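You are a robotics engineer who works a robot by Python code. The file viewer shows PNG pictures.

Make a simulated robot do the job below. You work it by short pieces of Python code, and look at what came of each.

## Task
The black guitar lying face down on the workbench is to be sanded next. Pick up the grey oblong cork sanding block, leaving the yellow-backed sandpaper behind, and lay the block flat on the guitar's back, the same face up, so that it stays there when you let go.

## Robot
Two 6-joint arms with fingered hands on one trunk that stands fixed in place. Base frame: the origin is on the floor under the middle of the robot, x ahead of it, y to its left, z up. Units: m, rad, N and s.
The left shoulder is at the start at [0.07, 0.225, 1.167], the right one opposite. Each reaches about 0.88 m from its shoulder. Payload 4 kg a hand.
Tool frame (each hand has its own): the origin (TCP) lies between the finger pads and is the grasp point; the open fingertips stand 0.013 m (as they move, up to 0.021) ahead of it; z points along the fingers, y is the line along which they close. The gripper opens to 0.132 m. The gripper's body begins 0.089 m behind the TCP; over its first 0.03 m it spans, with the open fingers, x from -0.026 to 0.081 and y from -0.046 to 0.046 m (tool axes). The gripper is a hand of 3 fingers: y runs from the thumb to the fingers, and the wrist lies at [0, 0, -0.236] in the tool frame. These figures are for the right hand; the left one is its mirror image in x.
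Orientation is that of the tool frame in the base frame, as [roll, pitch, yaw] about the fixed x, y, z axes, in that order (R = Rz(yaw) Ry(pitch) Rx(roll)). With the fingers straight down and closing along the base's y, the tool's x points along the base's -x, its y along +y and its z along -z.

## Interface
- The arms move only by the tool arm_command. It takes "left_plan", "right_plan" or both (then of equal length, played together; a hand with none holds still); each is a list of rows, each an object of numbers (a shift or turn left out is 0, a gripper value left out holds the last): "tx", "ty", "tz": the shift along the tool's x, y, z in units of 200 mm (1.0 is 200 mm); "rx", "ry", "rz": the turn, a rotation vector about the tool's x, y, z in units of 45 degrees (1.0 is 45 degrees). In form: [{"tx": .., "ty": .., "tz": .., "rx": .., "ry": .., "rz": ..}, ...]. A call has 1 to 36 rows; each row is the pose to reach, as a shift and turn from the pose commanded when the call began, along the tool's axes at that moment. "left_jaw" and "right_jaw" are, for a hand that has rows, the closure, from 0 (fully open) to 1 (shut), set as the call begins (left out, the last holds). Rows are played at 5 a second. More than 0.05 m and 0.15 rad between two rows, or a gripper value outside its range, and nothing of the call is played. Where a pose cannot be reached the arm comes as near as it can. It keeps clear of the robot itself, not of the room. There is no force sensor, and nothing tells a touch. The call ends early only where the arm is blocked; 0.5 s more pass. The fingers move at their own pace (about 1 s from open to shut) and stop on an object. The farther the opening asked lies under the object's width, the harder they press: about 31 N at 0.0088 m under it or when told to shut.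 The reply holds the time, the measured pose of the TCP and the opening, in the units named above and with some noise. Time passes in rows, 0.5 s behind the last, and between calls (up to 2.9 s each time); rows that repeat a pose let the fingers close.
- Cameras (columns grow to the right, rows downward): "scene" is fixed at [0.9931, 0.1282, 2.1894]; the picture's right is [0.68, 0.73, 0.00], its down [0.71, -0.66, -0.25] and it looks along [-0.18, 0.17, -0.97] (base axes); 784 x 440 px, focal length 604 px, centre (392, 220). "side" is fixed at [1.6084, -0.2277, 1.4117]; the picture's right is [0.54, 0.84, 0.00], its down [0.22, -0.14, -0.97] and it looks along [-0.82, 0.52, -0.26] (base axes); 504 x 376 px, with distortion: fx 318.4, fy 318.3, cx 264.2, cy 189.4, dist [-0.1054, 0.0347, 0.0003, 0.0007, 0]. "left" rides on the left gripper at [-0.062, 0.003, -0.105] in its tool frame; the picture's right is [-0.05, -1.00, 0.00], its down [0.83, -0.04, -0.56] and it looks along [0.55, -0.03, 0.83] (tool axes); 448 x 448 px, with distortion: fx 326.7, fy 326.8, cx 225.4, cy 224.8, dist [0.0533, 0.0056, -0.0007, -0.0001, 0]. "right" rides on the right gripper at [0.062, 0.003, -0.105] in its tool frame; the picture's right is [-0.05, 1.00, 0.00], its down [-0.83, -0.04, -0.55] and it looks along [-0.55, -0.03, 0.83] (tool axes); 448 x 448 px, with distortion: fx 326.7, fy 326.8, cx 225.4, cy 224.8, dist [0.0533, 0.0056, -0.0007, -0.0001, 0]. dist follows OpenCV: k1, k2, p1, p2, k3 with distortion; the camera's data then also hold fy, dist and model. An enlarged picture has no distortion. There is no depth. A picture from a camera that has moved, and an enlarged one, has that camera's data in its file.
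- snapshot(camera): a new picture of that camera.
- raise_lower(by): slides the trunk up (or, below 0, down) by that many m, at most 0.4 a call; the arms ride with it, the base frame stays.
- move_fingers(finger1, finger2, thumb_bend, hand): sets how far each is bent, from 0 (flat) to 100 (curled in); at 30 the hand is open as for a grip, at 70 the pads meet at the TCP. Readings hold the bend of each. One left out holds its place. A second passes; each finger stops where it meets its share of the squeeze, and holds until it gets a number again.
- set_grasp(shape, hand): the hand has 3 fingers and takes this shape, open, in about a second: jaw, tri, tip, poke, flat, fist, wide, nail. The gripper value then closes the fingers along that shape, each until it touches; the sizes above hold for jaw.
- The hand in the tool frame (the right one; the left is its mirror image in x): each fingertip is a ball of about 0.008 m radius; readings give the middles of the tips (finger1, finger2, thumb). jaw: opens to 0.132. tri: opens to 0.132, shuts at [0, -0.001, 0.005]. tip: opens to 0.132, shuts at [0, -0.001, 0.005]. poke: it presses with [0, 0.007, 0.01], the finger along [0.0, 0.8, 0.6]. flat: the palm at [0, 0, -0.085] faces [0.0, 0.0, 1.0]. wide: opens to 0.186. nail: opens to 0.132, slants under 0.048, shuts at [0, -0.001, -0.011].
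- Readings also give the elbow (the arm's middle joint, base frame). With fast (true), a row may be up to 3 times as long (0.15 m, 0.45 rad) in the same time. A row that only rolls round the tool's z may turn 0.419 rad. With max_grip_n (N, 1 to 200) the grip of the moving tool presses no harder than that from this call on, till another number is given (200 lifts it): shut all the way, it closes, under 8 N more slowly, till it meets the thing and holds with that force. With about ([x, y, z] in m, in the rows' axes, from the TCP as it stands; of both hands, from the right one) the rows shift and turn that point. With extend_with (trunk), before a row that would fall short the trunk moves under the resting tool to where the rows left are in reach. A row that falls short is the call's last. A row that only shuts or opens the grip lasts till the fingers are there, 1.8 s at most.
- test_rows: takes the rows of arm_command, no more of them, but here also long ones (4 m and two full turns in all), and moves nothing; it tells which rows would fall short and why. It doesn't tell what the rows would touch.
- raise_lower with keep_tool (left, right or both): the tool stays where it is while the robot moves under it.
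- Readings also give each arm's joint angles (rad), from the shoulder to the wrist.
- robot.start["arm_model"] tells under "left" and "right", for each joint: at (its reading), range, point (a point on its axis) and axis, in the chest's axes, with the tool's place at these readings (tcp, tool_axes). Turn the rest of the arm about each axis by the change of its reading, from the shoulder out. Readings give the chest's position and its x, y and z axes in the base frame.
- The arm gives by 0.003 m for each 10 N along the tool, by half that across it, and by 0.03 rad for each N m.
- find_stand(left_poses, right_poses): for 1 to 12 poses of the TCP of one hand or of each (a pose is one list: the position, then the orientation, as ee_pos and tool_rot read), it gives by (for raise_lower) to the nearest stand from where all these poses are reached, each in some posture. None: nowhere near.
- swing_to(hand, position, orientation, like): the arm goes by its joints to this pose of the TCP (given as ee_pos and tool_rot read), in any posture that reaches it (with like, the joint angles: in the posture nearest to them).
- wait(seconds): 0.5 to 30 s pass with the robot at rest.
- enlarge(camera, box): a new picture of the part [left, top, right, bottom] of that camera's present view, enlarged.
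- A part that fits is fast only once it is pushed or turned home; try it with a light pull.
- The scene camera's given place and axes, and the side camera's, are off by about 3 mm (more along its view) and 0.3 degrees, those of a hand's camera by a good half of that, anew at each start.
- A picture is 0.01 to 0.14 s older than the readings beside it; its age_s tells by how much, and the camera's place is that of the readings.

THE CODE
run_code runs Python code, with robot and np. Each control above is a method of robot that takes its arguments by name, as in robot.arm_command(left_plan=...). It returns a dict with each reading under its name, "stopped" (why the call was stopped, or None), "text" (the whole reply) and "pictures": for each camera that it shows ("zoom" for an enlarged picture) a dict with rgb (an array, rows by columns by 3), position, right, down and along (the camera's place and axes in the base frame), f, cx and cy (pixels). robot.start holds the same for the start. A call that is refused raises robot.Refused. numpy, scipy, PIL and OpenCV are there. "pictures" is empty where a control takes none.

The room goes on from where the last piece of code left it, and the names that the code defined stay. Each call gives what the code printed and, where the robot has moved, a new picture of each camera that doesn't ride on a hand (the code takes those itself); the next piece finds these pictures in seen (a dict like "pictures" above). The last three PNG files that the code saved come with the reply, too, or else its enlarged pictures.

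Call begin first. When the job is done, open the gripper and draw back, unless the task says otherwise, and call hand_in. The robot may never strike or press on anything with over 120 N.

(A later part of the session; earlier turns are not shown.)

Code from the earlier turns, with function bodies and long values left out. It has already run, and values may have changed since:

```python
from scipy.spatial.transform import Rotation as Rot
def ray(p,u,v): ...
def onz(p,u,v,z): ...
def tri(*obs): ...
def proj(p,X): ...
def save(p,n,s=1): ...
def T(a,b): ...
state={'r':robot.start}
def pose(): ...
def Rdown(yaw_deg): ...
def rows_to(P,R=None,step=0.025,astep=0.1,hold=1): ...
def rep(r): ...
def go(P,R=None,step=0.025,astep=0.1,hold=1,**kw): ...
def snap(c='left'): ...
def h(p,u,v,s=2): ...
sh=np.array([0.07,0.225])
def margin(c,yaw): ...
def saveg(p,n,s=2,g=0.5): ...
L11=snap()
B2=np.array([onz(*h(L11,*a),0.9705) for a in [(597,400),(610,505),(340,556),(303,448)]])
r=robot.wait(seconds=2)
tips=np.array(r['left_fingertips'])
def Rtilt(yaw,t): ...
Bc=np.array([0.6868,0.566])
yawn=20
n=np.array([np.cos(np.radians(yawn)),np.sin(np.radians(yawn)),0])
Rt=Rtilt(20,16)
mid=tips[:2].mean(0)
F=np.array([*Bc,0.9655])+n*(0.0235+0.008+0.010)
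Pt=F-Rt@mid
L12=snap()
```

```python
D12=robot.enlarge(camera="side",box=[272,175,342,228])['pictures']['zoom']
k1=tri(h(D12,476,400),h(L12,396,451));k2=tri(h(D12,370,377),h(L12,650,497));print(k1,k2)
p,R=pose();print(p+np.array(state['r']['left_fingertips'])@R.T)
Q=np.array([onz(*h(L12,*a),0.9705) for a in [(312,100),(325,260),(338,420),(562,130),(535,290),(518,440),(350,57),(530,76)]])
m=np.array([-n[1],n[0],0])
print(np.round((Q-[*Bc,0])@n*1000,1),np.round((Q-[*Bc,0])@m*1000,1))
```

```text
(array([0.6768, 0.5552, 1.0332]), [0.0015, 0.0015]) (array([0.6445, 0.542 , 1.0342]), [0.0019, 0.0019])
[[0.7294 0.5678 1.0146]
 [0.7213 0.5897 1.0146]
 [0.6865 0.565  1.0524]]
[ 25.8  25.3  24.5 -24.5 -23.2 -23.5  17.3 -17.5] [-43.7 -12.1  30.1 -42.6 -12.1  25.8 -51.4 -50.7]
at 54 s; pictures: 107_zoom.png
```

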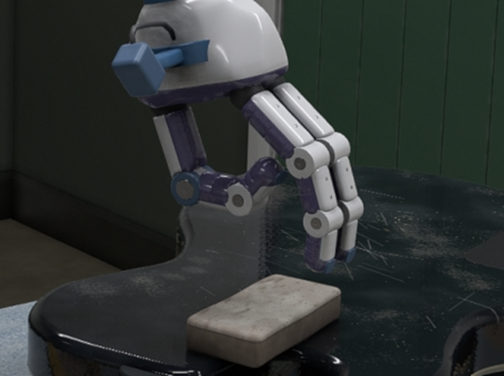

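```python
Rt=Rtilt(20,14.5)
mid=np.array(state['r']['left_fingertips'])[:2].mean(0)
F=np.array([*Bc,0.9665])+n*(0.025+0.008+0.007)
Pt=F-Rt@mid
go(Pt+[0,0,0.02],Rt,step=0.008,hold=3)
p,R=pose();print(p+np.array(state['r']['left_fingertips'])@R.T)
go(Pt+[0,0,0.001],Rt,step=0.004,hold=3)
p,R=pose();print(p+np.array(state['r']['left_fingertips'])@R.T)
saveg(robot.enlarge(camera="side",box=[280,196,336,238])['pictures']['zoom'],'a.png',2,0.7)
L13=snap();save(L13,'b.png',2)
```

```text
t 55.8 stop None pos [0.674, 0.5614, 0.9777] rot [2.89, -0.002, 1.922] w 0.0442 bend [42.0, 42.0, 100.0] tips [[-0.0118, 0.054, 0.0053], [0.0116, 0.0538, 0.0052], [0.0, 0.0243, -0.0435]] q [2.054, 0.595, 0.0, 0.799, -0.25, -0.925, -0.098] elbow [0.3224, 0.4067, 1.3089]
[[0.7284 0.5688 0.986 ]
 [0.7202 0.5906 0.9861]
 [0.686  0.5657 1.0259]]
t 57.9 stop None pos [0.6727, 0.5629, 0.9583] rot [2.887, 0.001, 1.924] w 0.0432 bend [42.0, 42.0, 100.0] tips [[-0.0118, 0.054, 0.0053], [0.0116, 0.0538, 0.0052], [-0.0003, 0.0257, -0.0431]] q [2.021, 0.595, 0.0, 0.803, -0.232, -0.892, -0.106] elbow [0.3258, 0.4046, 1.2982]
[[0.7271 0.5704 0.9668]
 [0.7188 0.5923 0.9668]
 [0.6859 0.5675 1.0065]]
at 58 s; pictures: scene, side, a.png, b.png
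```

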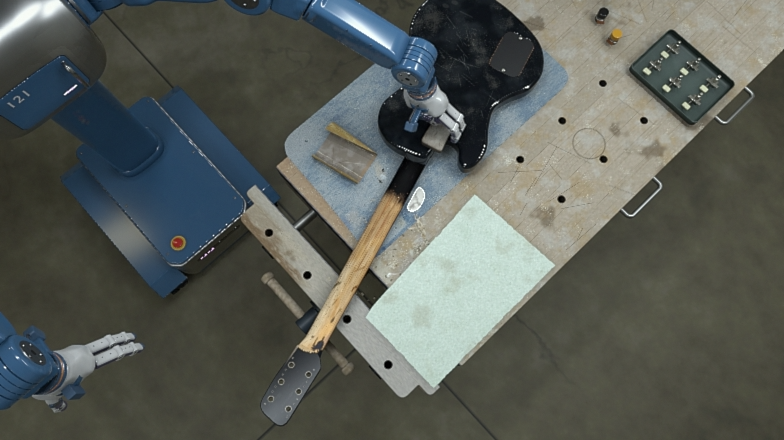

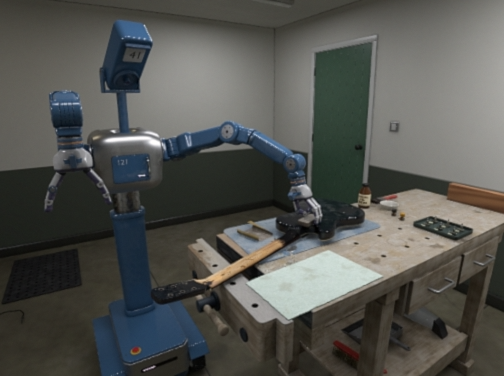

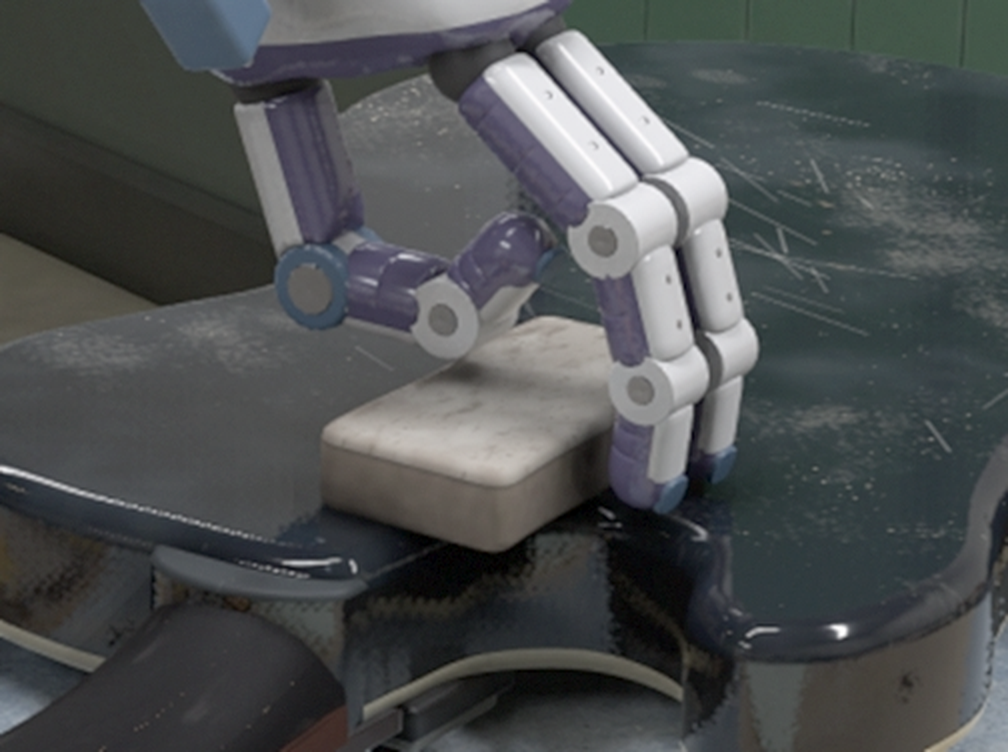

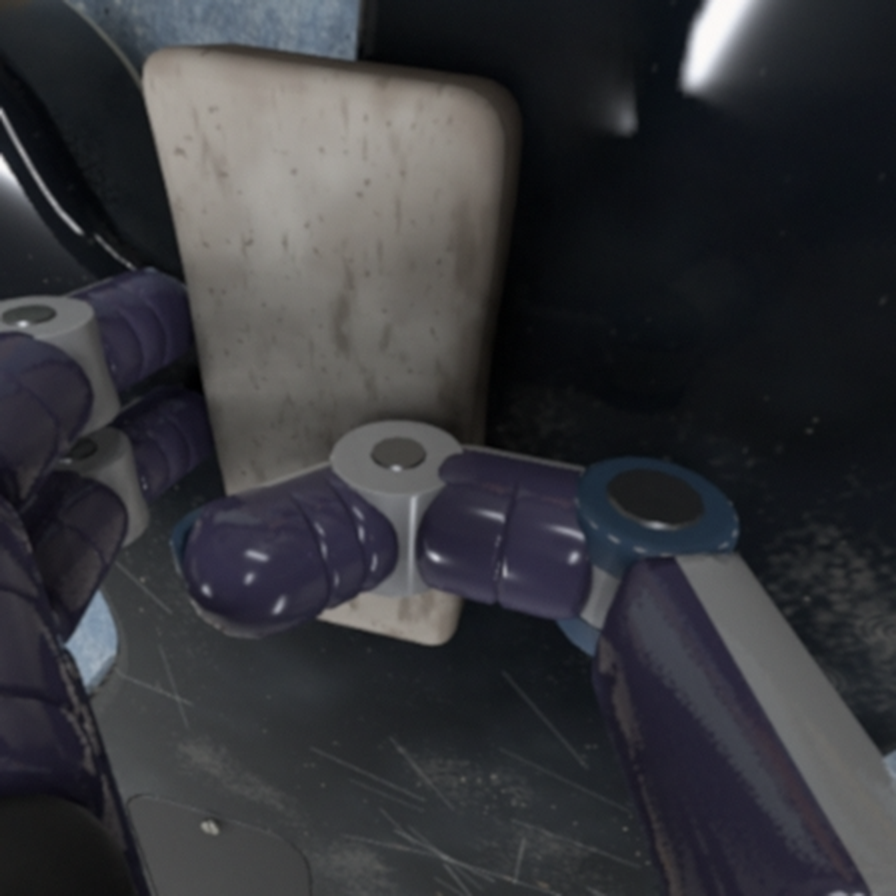

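```python
def shift(d,step=0.003,hold=2,**kw):
    p,R=pose();return go(p+np.array(d),None,step=step,hold=hold,**kw)
dirn=np.array([np.cos(np.radians(192)),np.sin(np.radians(192)),0])
shift(dirn*0.032+[0,0,-0.0005],step=0.002)
p,R=pose();print(p+np.array(state['r']['left_fingertips'])@R.T)
saveg(robot.enlarge(camera="side",box=[274,196,330,238])['pictures']['zoom'],'a.png',2,0.7)
L14=snap();save(L14,'b.png',2)
```

```text
t 62.2 stop None pos [0.6428, 0.5547, 0.9583] rot [2.885, 0.001, 1.924] w 0.0432 bend [42.0, 42.0, 100.0] tips [[-0.0118, 0.054, 0.0053], [0.0116, 0.0538, 0.0052], [-0.0002, 0.025, -0.0445]] q [2.18, 0.661, 0.0, 1.061, -0.408, -0.78, -0.003] elbow [0.2958, 0.4251, 1.3306]
[[0.6971 0.5622 0.9669]
 [0.6888 0.584  0.9669]
 [0.6549 0.559  1.0077]]
at 62 s; pictures: scene, side, a.png, b.png
```

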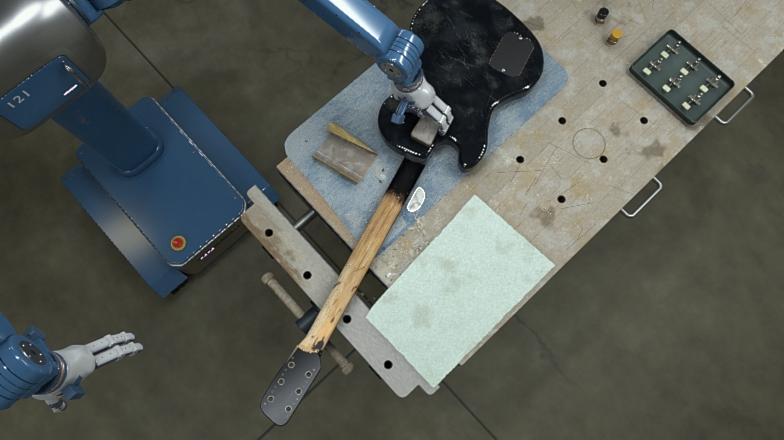

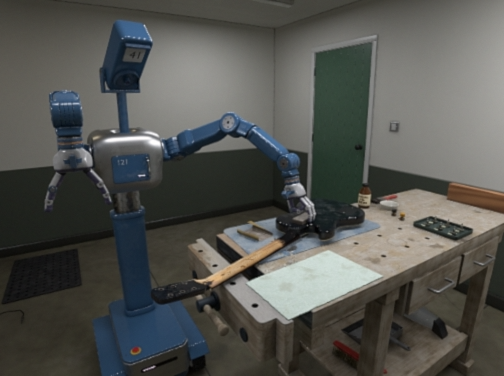

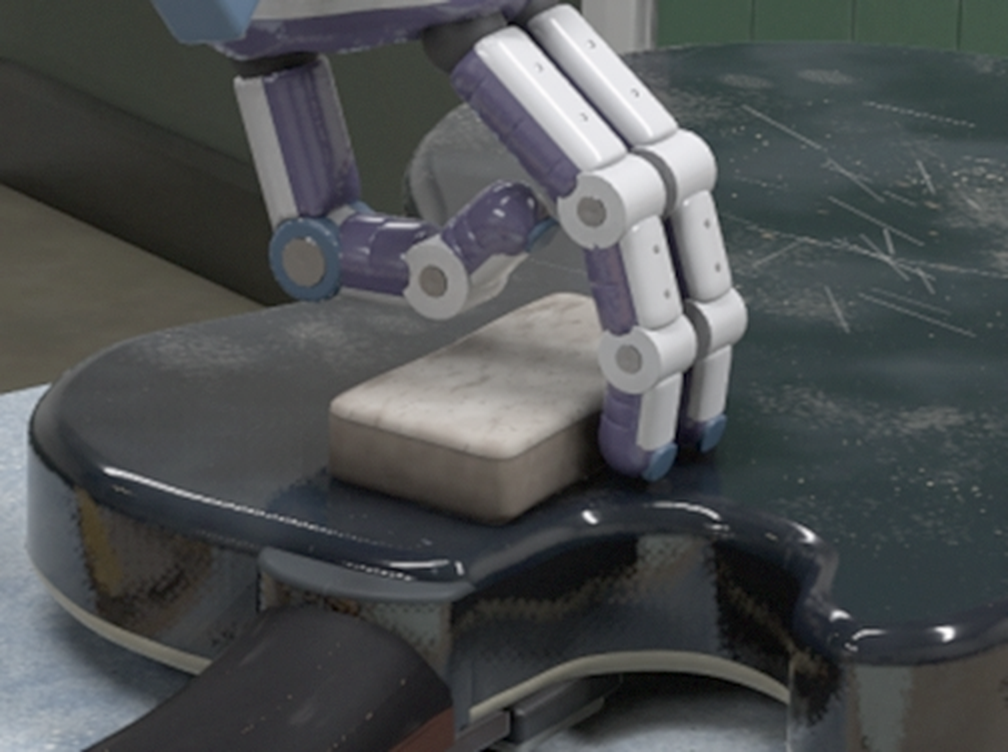

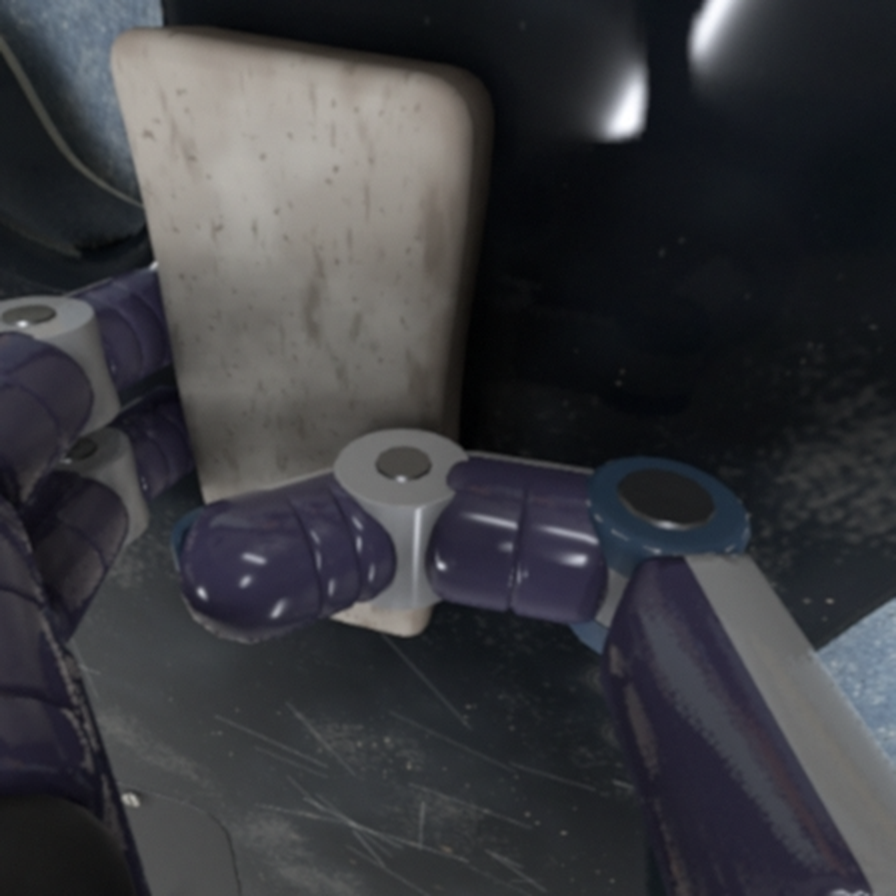

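```python
dirn=np.array([np.cos(np.radians(191)),np.sin(np.radians(191)),0])
shift(dirn*0.047,step=0.002)
p,R=pose();print(p+np.array(state['r']['left_fingertips'])@R.T)
shift(n*0.008+[0,0,0.001],step=0.003)
shift([0,0,0.07],step=0.008)
saveg(robot.enlarge(camera="side",box=[268,196,324,238])['pictures']['zoom'],'a.png',2,0.7)
L15=snap();save(L15,'b.png',2)
S15=robot.enlarge(camera="scene",box=[365,60,485,165])['pictures']['zoom'];save(S15,'c.png',1.5)
```

```text
t 67.8 stop None pos [0.5962, 0.5457, 0.959] rot [2.885, 0.002, 1.918] w 0.0441 bend [42.0, 42.0, 100.0] tips [[-0.0118, 0.054, 0.0053], [0.0116, 0.0538, 0.0052], [0.0008, 0.0246, -0.0438]] q [2.381, 0.787, 0.0, 1.342, -0.717, -0.709, 0.19] elbow [0.2505, 0.454, 1.3538]
[[0.6506 0.5529 0.9676]
 [0.6424 0.5748 0.9676]
 [0.6078 0.5509 1.0076]]
t 69.3 stop None pos [0.6033, 0.5488, 0.959] rot [2.885, 0.002, 1.918] w 0.0438 bend [42.0, 42.0, 100.0] tips [[-0.0118, 0.054, 0.0053], [0.0116, 0.0538, 0.0052], [0.0003, 0.0252, -0.0432]] q [2.349, 0.766, 0.0, 1.299, -0.661, -0.714, 0.152] elbow [0.2536, 0.4495, 1.352]
t 72.0 stop None pos [0.6024, 0.5472, 1.0266] rot [2.885, 0.001, 1.918] w 0.0421 bend [42.0, 42.0, 100.0] tips [[-0.0118, 0.054, 0.0053], [0.0116, 0.0538, 0.0052], [0.0, 0.0263, -0.0436]] q [2.496, 0.763, 0.0, 1.293, -0.695, -0.864, 0.162] elbow [0.2339, 0.449, 1.38]
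at 72 s; pictures: scene, side, a.png, b.png, c.png
```

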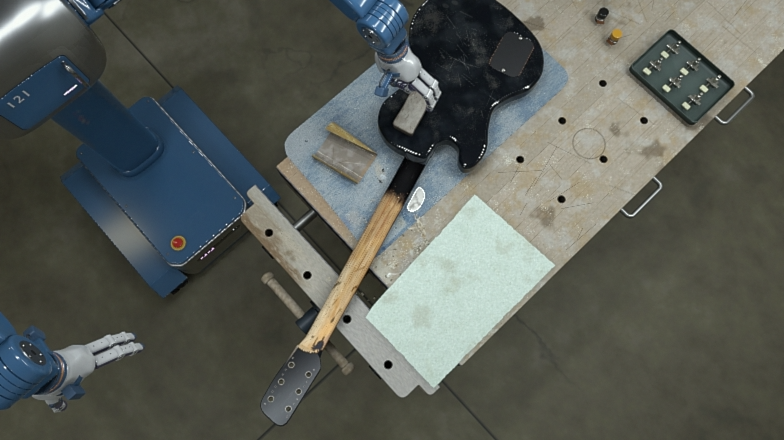

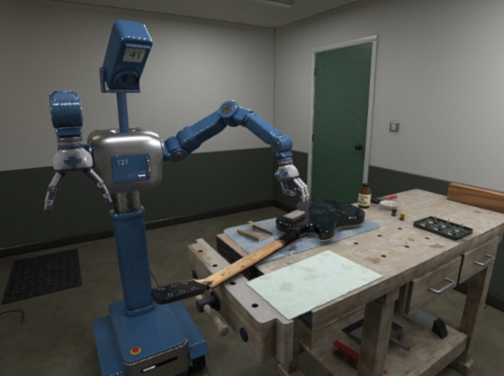

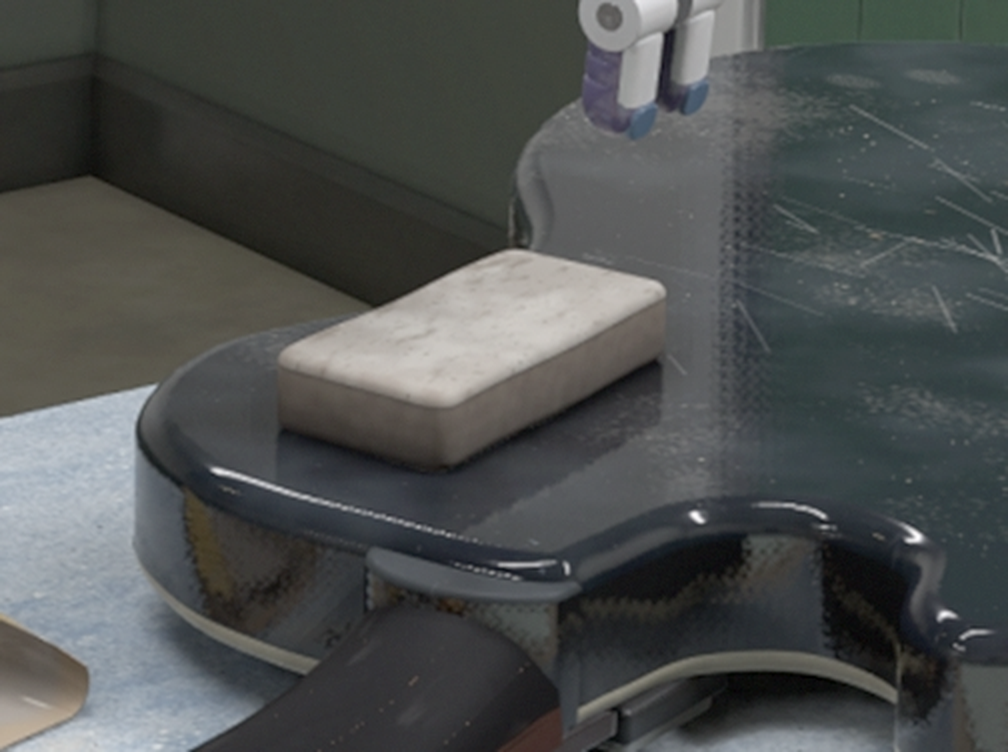

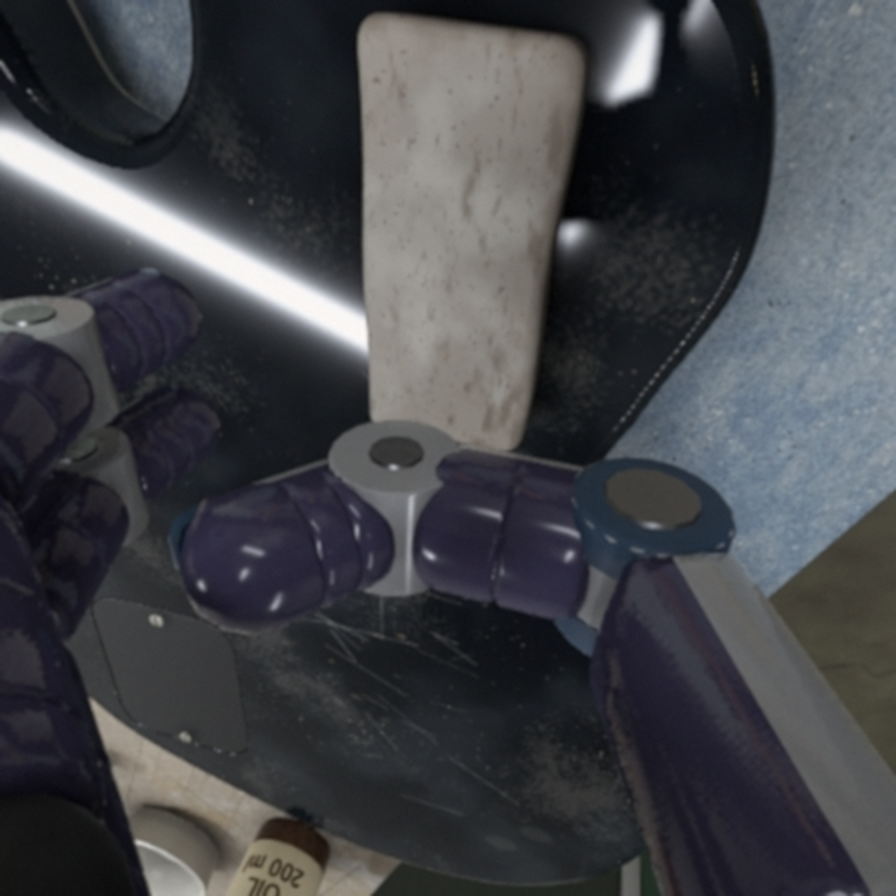

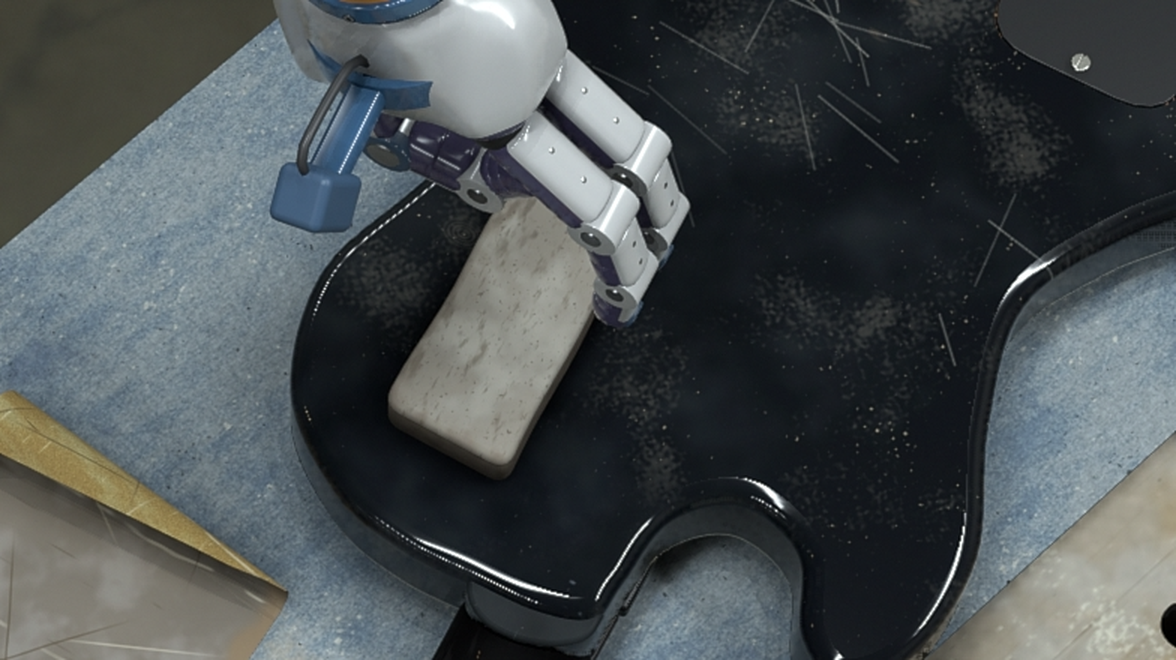

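```python
r=robot.set_grasp(shape='jaw',hand='left');state['r']=r
r=robot.wait(seconds=3);state['r']=r;rep(r)
go([0.615,0.552,1.02],Rdown(20),step=0.01,astep=0.06,hold=4,left_jaw=0.42)
L16=snap();save(L16,'a.png',2)
```

```text
t 76.0 stop None pos [0.6024, 0.5472, 1.0265] rot [2.885, 0.001, 1.918] w 0.1316 bend [30.0, 30.0, 30.0] tips [[-0.0121, 0.0736, 0.0049], [0.012, 0.074, 0.0048], [0.0013, -0.0746, 0.0042]] q [2.496, 0.763, 0.0, 1.293, -0.695, -0.864, 0.162] elbow [0.2339, 0.449, 1.38]
t 77.9 stop None pos [0.6157, 0.554, 1.0226] rot [-3.14, 0.001, 1.926] w 0.0767 bend [48.0, 48.0, 47.0] tips [[-0.0117, 0.0449, 0.0061], [0.0121, 0.0455, 0.0067], [0.0002, -0.0482, 0.0047]] q [2.119, 0.604, 0.0, 0.733, -0.302, -1.299, -0.099] elbow [0.3166, 0.4071, 1.3215]
at 78 s; pictures: scene, side, a.png
```

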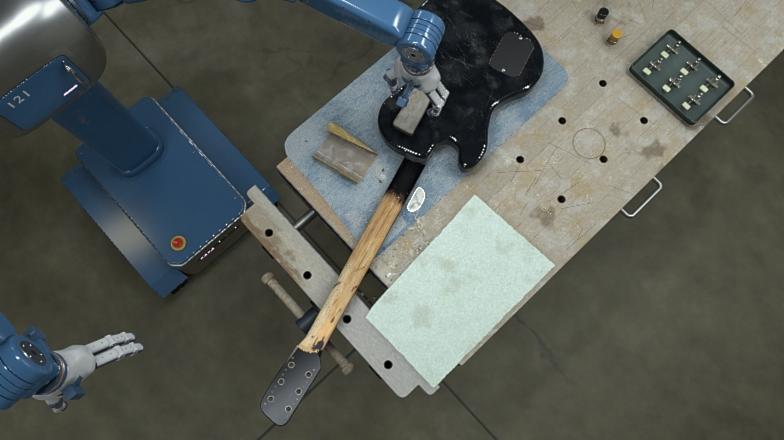

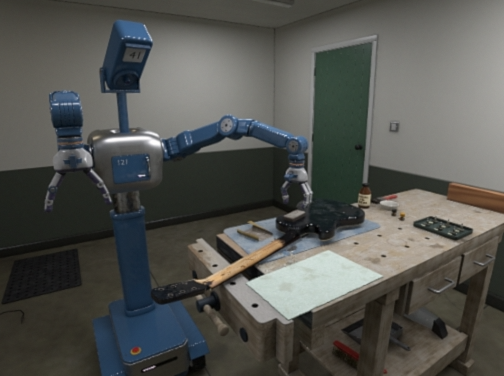

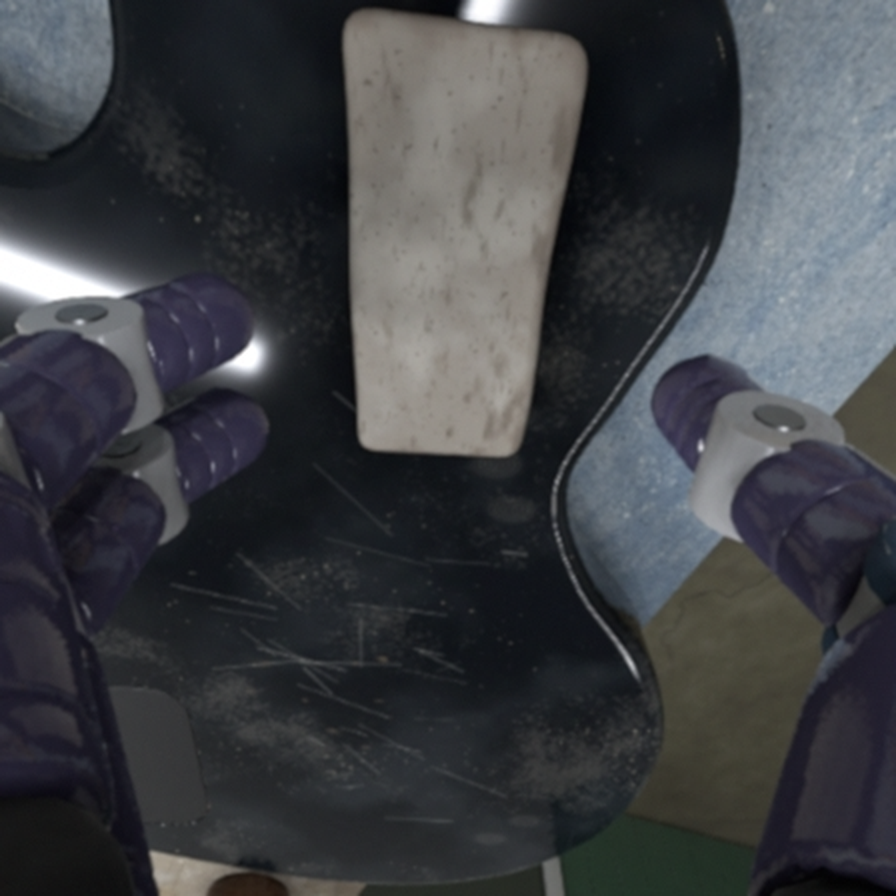

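```python
Q=np.array([onz(*h(L16,*a),0.9705) for a in [(344,60),(350,270),(358,425),(586,75),(550,275),(525,435),(390,9),(550,31),(385,452),(495,458)]])
c0=np.array([0.615,0.552,0])
qa=(Q-c0)@n;qb=(Q-c0)@m
print(np.round(qa*1000,1),np.round(qb*1000,1))
Bn=c0+n*(qa[1]+qa[4])/2+m*qb[6:].mean();print(Bn,np.linalg.norm(Bn[:2]-sh))
G=Bn+n*0.001
go([G[0],G[1],0.985],Rdown(20),step=0.007,hold=3)
go([G[0],G[1],0.9715],Rdown(20),step=0.003,hold=3)
saveg(robot.enlarge(camera="side",box=[268,196,324,238])['pictures']['zoom'],'a.png',2,0.7)
L17=snap();save(L17,'b.png',2)
```

```text
[ 24.1  24.4  23.5 -25.2 -24.  -23.5  14.8 -16.8  16.  -15.8] [-48.4  -5.8  38.  -48.6  -7.3  38.7 -57.2 -55.5  46.7  47. ]
[0.6168 0.5476 0.    ] 0.6348949845841183
t 79.7 stop None pos [0.6174, 0.5468, 0.9837] rot [-3.136, -0.004, 1.917] w 0.077 bend [47.0, 47.0, 47.0] tips [[-0.0124, 0.0465, 0.006], [0.0119, 0.0461, 0.0059], [0.0002, -0.0482, 0.0047]] q [2.056, 0.595, 0.0, 0.752, -0.276, -1.23, -0.101] elbow [0.3209, 0.4082, 1.3099]
t 81.4 stop None pos [0.6201, 0.5494, 0.9724] rot [3.14, -0.004, 1.921] w 0.077 bend [47.0, 47.0, 47.0] tips [[-0.0124, 0.0465, 0.006], [0.0119, 0.0461, 0.0059], [0.0002, -0.0482, 0.0047]] q [2.033, 0.599, 0.0, 0.754, -0.265, -1.199, -0.103] elbow [0.321, 0.4061, 1.3035]
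at 81 s; pictures: scene, side, a.png, b.png
```

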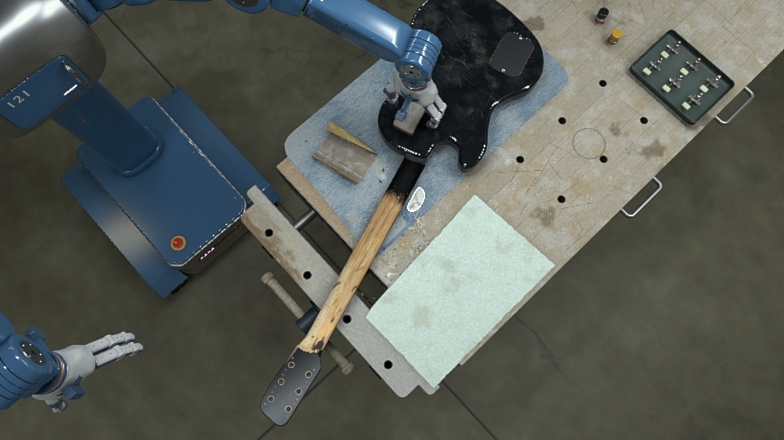

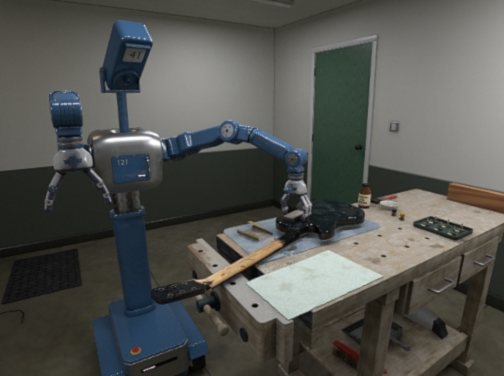

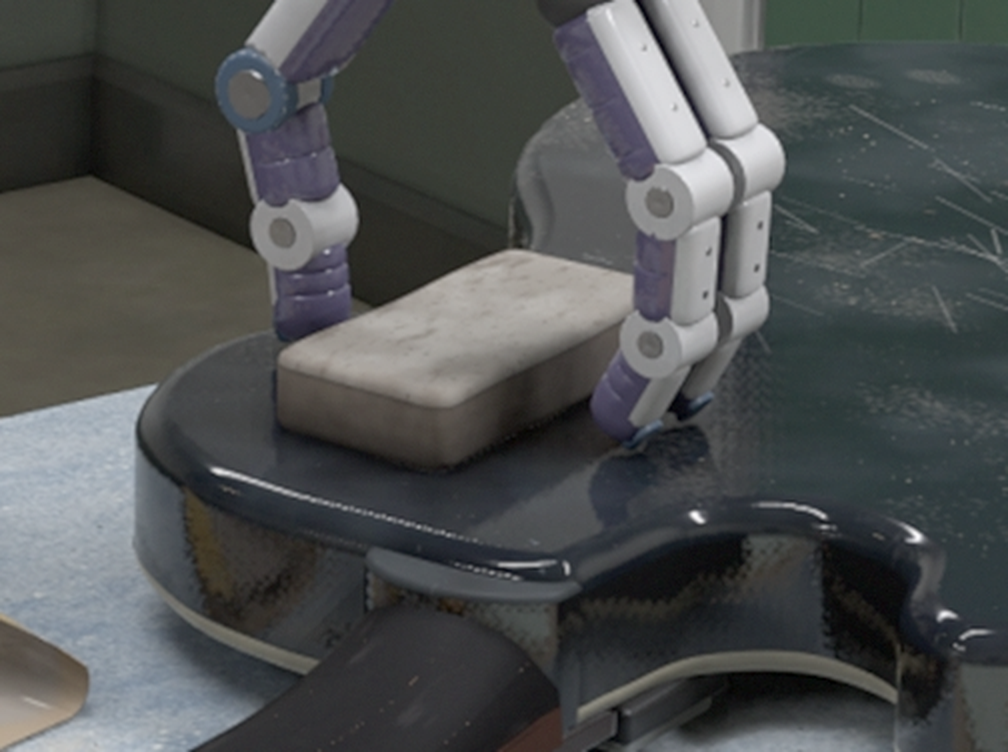

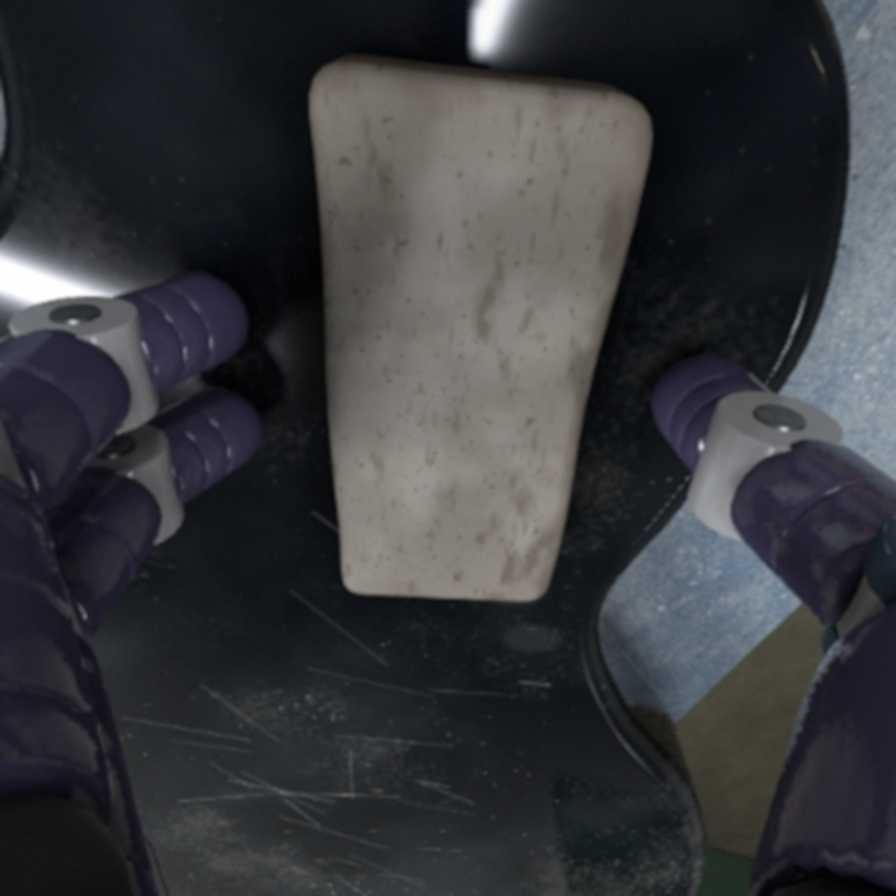

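```python
r=robot.arm_command(left_plan=[dict(tz=0.0008/0.2)]*3);state['r']=r;rep(r)
r=robot.arm_command(left_plan=[dict(tz=0)]*12,left_jaw=0.72,max_grip_n=4);state['r']=r;rep(r)
r=robot.wait(seconds=1);state['r']=r;rep(r)
saveg(robot.enlarge(camera="side",box=[268,196,324,238])['pictures']['zoom'],'a.png',2,0.7)
L18=snap();save(L18,'b.png',2)
```

```text
t 82.1 stop None pos [0.6181, 0.5479, 0.9711] rot [3.139, -0.004, 1.921] w 0.077 bend [47.0, 47.0, 47.0] tips [[-0.0124, 0.0465, 0.006], [0.0119, 0.0461, 0.0059], [0.0002, -0.0482, 0.0047]] q [2.037, 0.599, 0.0, 0.761, -0.269, -1.196, -0.101] elbow [0.321, 0.4061, 1.3035]
t 85.3 stop None pos [0.6181, 0.548, 0.9713] rot [3.139, -0.004, 1.921] w 0.0443 bend [56.0, 56.0, 56.0] tips [[-0.0119, 0.0299, 0.0048], [0.0126, 0.0294, 0.0054], [0.0004, -0.0321, 0.0038]] q [2.037, 0.599, 0.0, 0.761, -0.269, -1.196, -0.101] elbow [0.321, 0.4061, 1.3035]
t 86.3 stop None pos [0.6181, 0.548, 0.9713] rot [3.139, -0.004, 1.921] w 0.0443 bend [56.0, 56.0, 56.0] tips [[-0.0119, 0.0299, 0.0048], [0.0126, 0.0294, 0.0054], [0.0004, -0.0321, 0.0038]] q [2.037, 0.599, 0.0, 0.761, -0.269, -1.196, -0.101] elbow [0.321, 0.4061, 1.3035]
at 86 s; pictures: scene, side, a.png, b.png
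```

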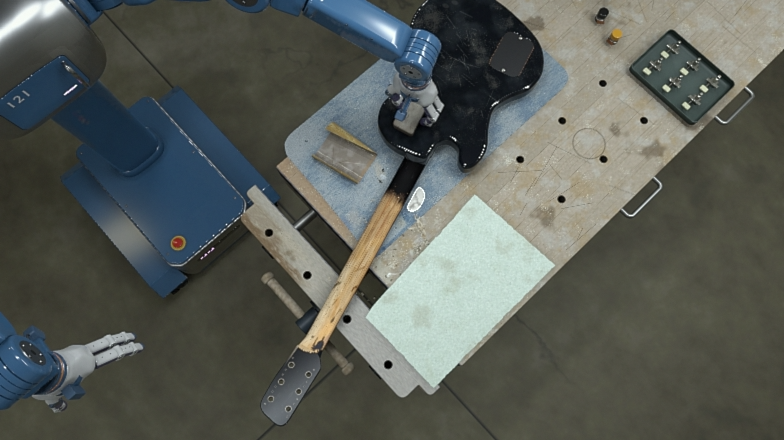

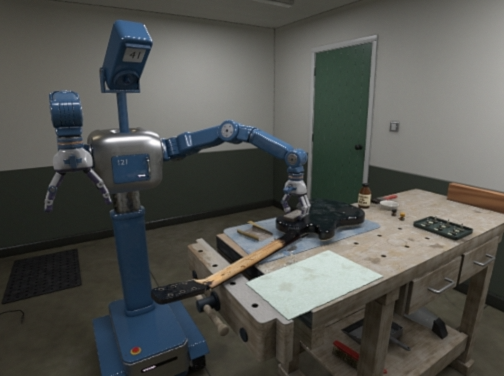

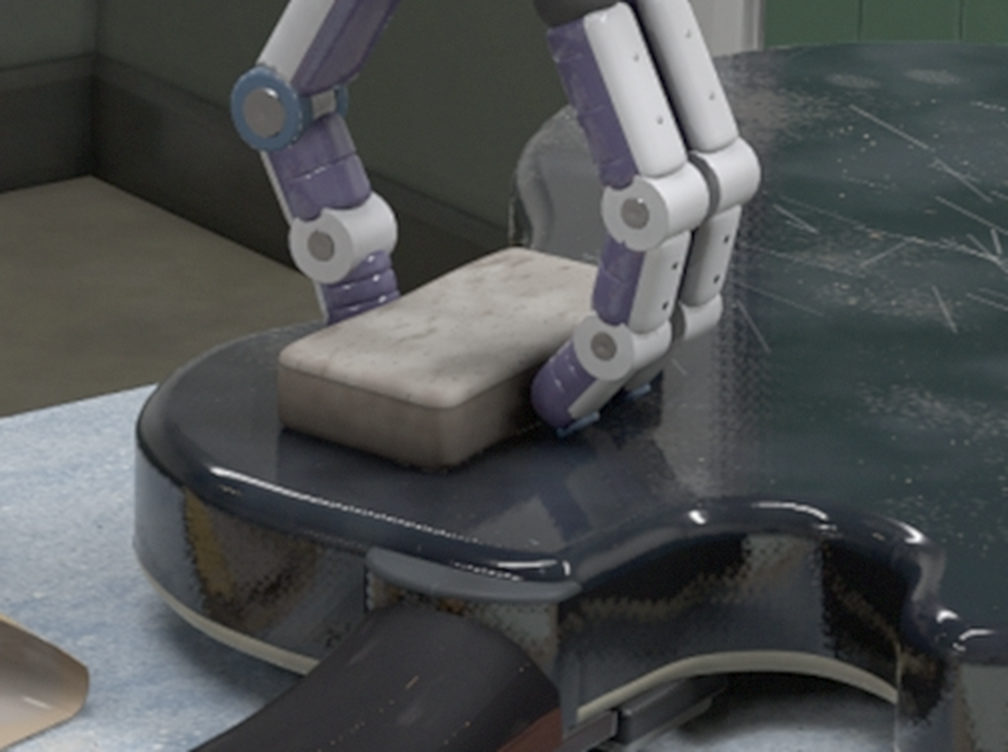

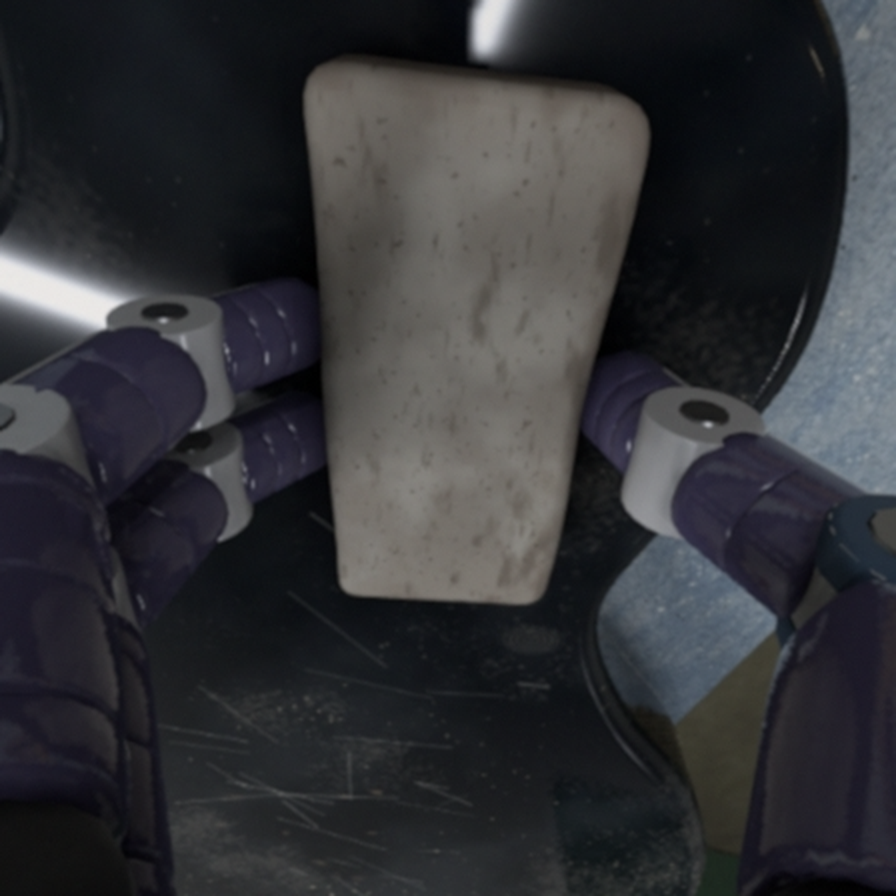

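```python
print('margin now',margin(Bn[:2]-np.array([0.001,0.004]),110),'after',margin(np.array([0.613,0.553])-np.array([0.001,0.004]),101))
r=robot.arm_command(left_plan=[dict(tz=-0.004*i/0.2) for i in (1,2,3,4,5,5)]);state['r']=r;rep(r)
p,R=pose()
R2=Rot.from_euler('z',-9,degrees=True).as_matrix()@R
go([0.6145,0.5535,p[2]],R2,step=0.002,astep=0.03,hold=3)
saveg(robot.enlarge(camera="side",box=[268,196,324,238])['pictures']['zoom'],'a.png',2,0.7)
L19=snap();save(L19,'b.png',2)
```

```text
margin now 22.998123482445184 after 27.061608803059716
t 87.6 stop None pos [0.6186, 0.548, 0.9907] rot [3.136, 0.0, 1.923] w 0.0443 bend [56.0, 56.0, 56.0] tips [[-0.0119, 0.0299, 0.0048], [0.0126, 0.0294, 0.0054], [0.0004, -0.0321, 0.0038]] q [2.077, 0.599, 0.0, 0.764, -0.284, -1.227, -0.094] elbow [0.3145, 0.4071, 1.3126]
t 89.6 stop None pos [0.6144, 0.5548, 0.9925] rot [3.138, 0.007, 1.764] w 0.0443 bend [56.0, 56.0, 56.0] tips [[-0.0119, 0.0299, 0.0048], [0.0126, 0.0294, 0.0054], [0.0004, -0.0321, 0.0038]] q [2.08, 0.614, 0.0, 0.757, -0.284, -1.234, -0.269] elbow [0.3169, 0.4102, 1.3122]
at 90 s; pictures: scene, side, a.png, b.png
```

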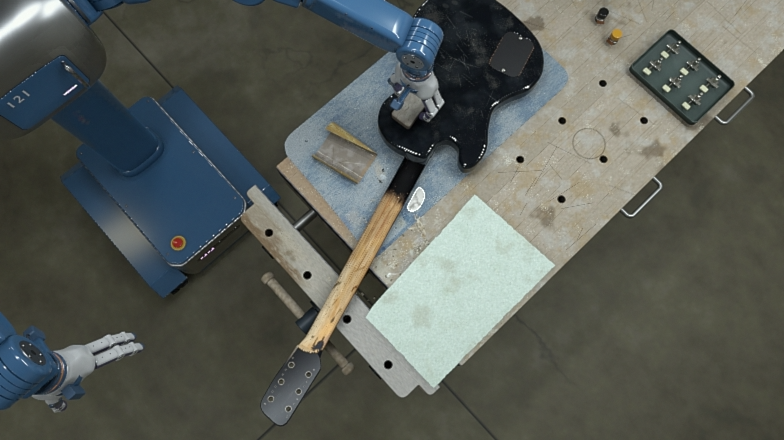

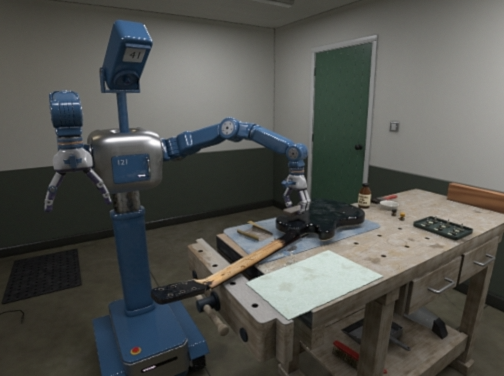

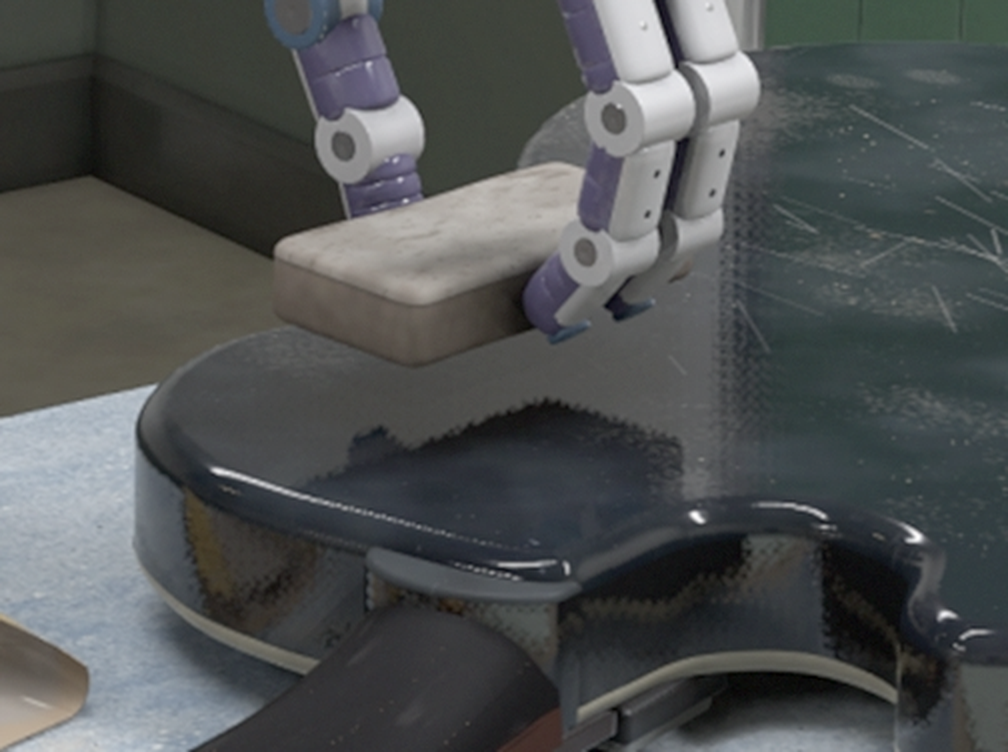

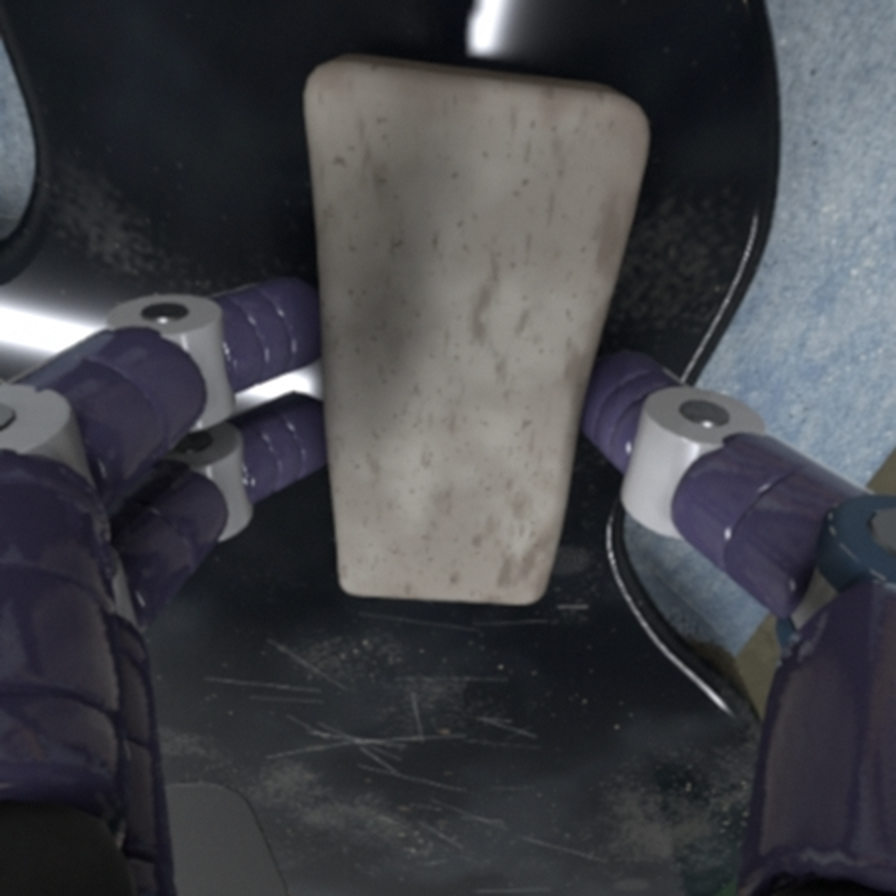

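```python
zs=[0.003,0.006,0.009,0.012,0.014,0.016,0.017,0.018,0.019,0.0195,0.0195,0.0195]
r=robot.arm_command(left_plan=[dict(tz=z/0.2) for z in zs]);state['r']=r;rep(r)
saveg(robot.enlarge(camera="side",box=[268,196,324,238])['pictures']['zoom'],'a.png',2,0.7)
L20=snap();save(L20,'b.png',2)
```

```text
t 92.0 stop None pos [0.6145, 0.5548, 0.9729] rot [3.138, 0.007, 1.764] w 0.0443 bend [56.0, 56.0, 56.0] tips [[-0.0119, 0.0299, 0.0048], [0.0126, 0.0294, 0.0054], [0.0004, -0.0321, 0.0038]] q [2.046, 0.614, 0.0, 0.764, -0.267, -1.197, -0.272] elbow [0.3185, 0.4102, 1.3029]
at 92 s; pictures: scene, side, a.png, b.png
```

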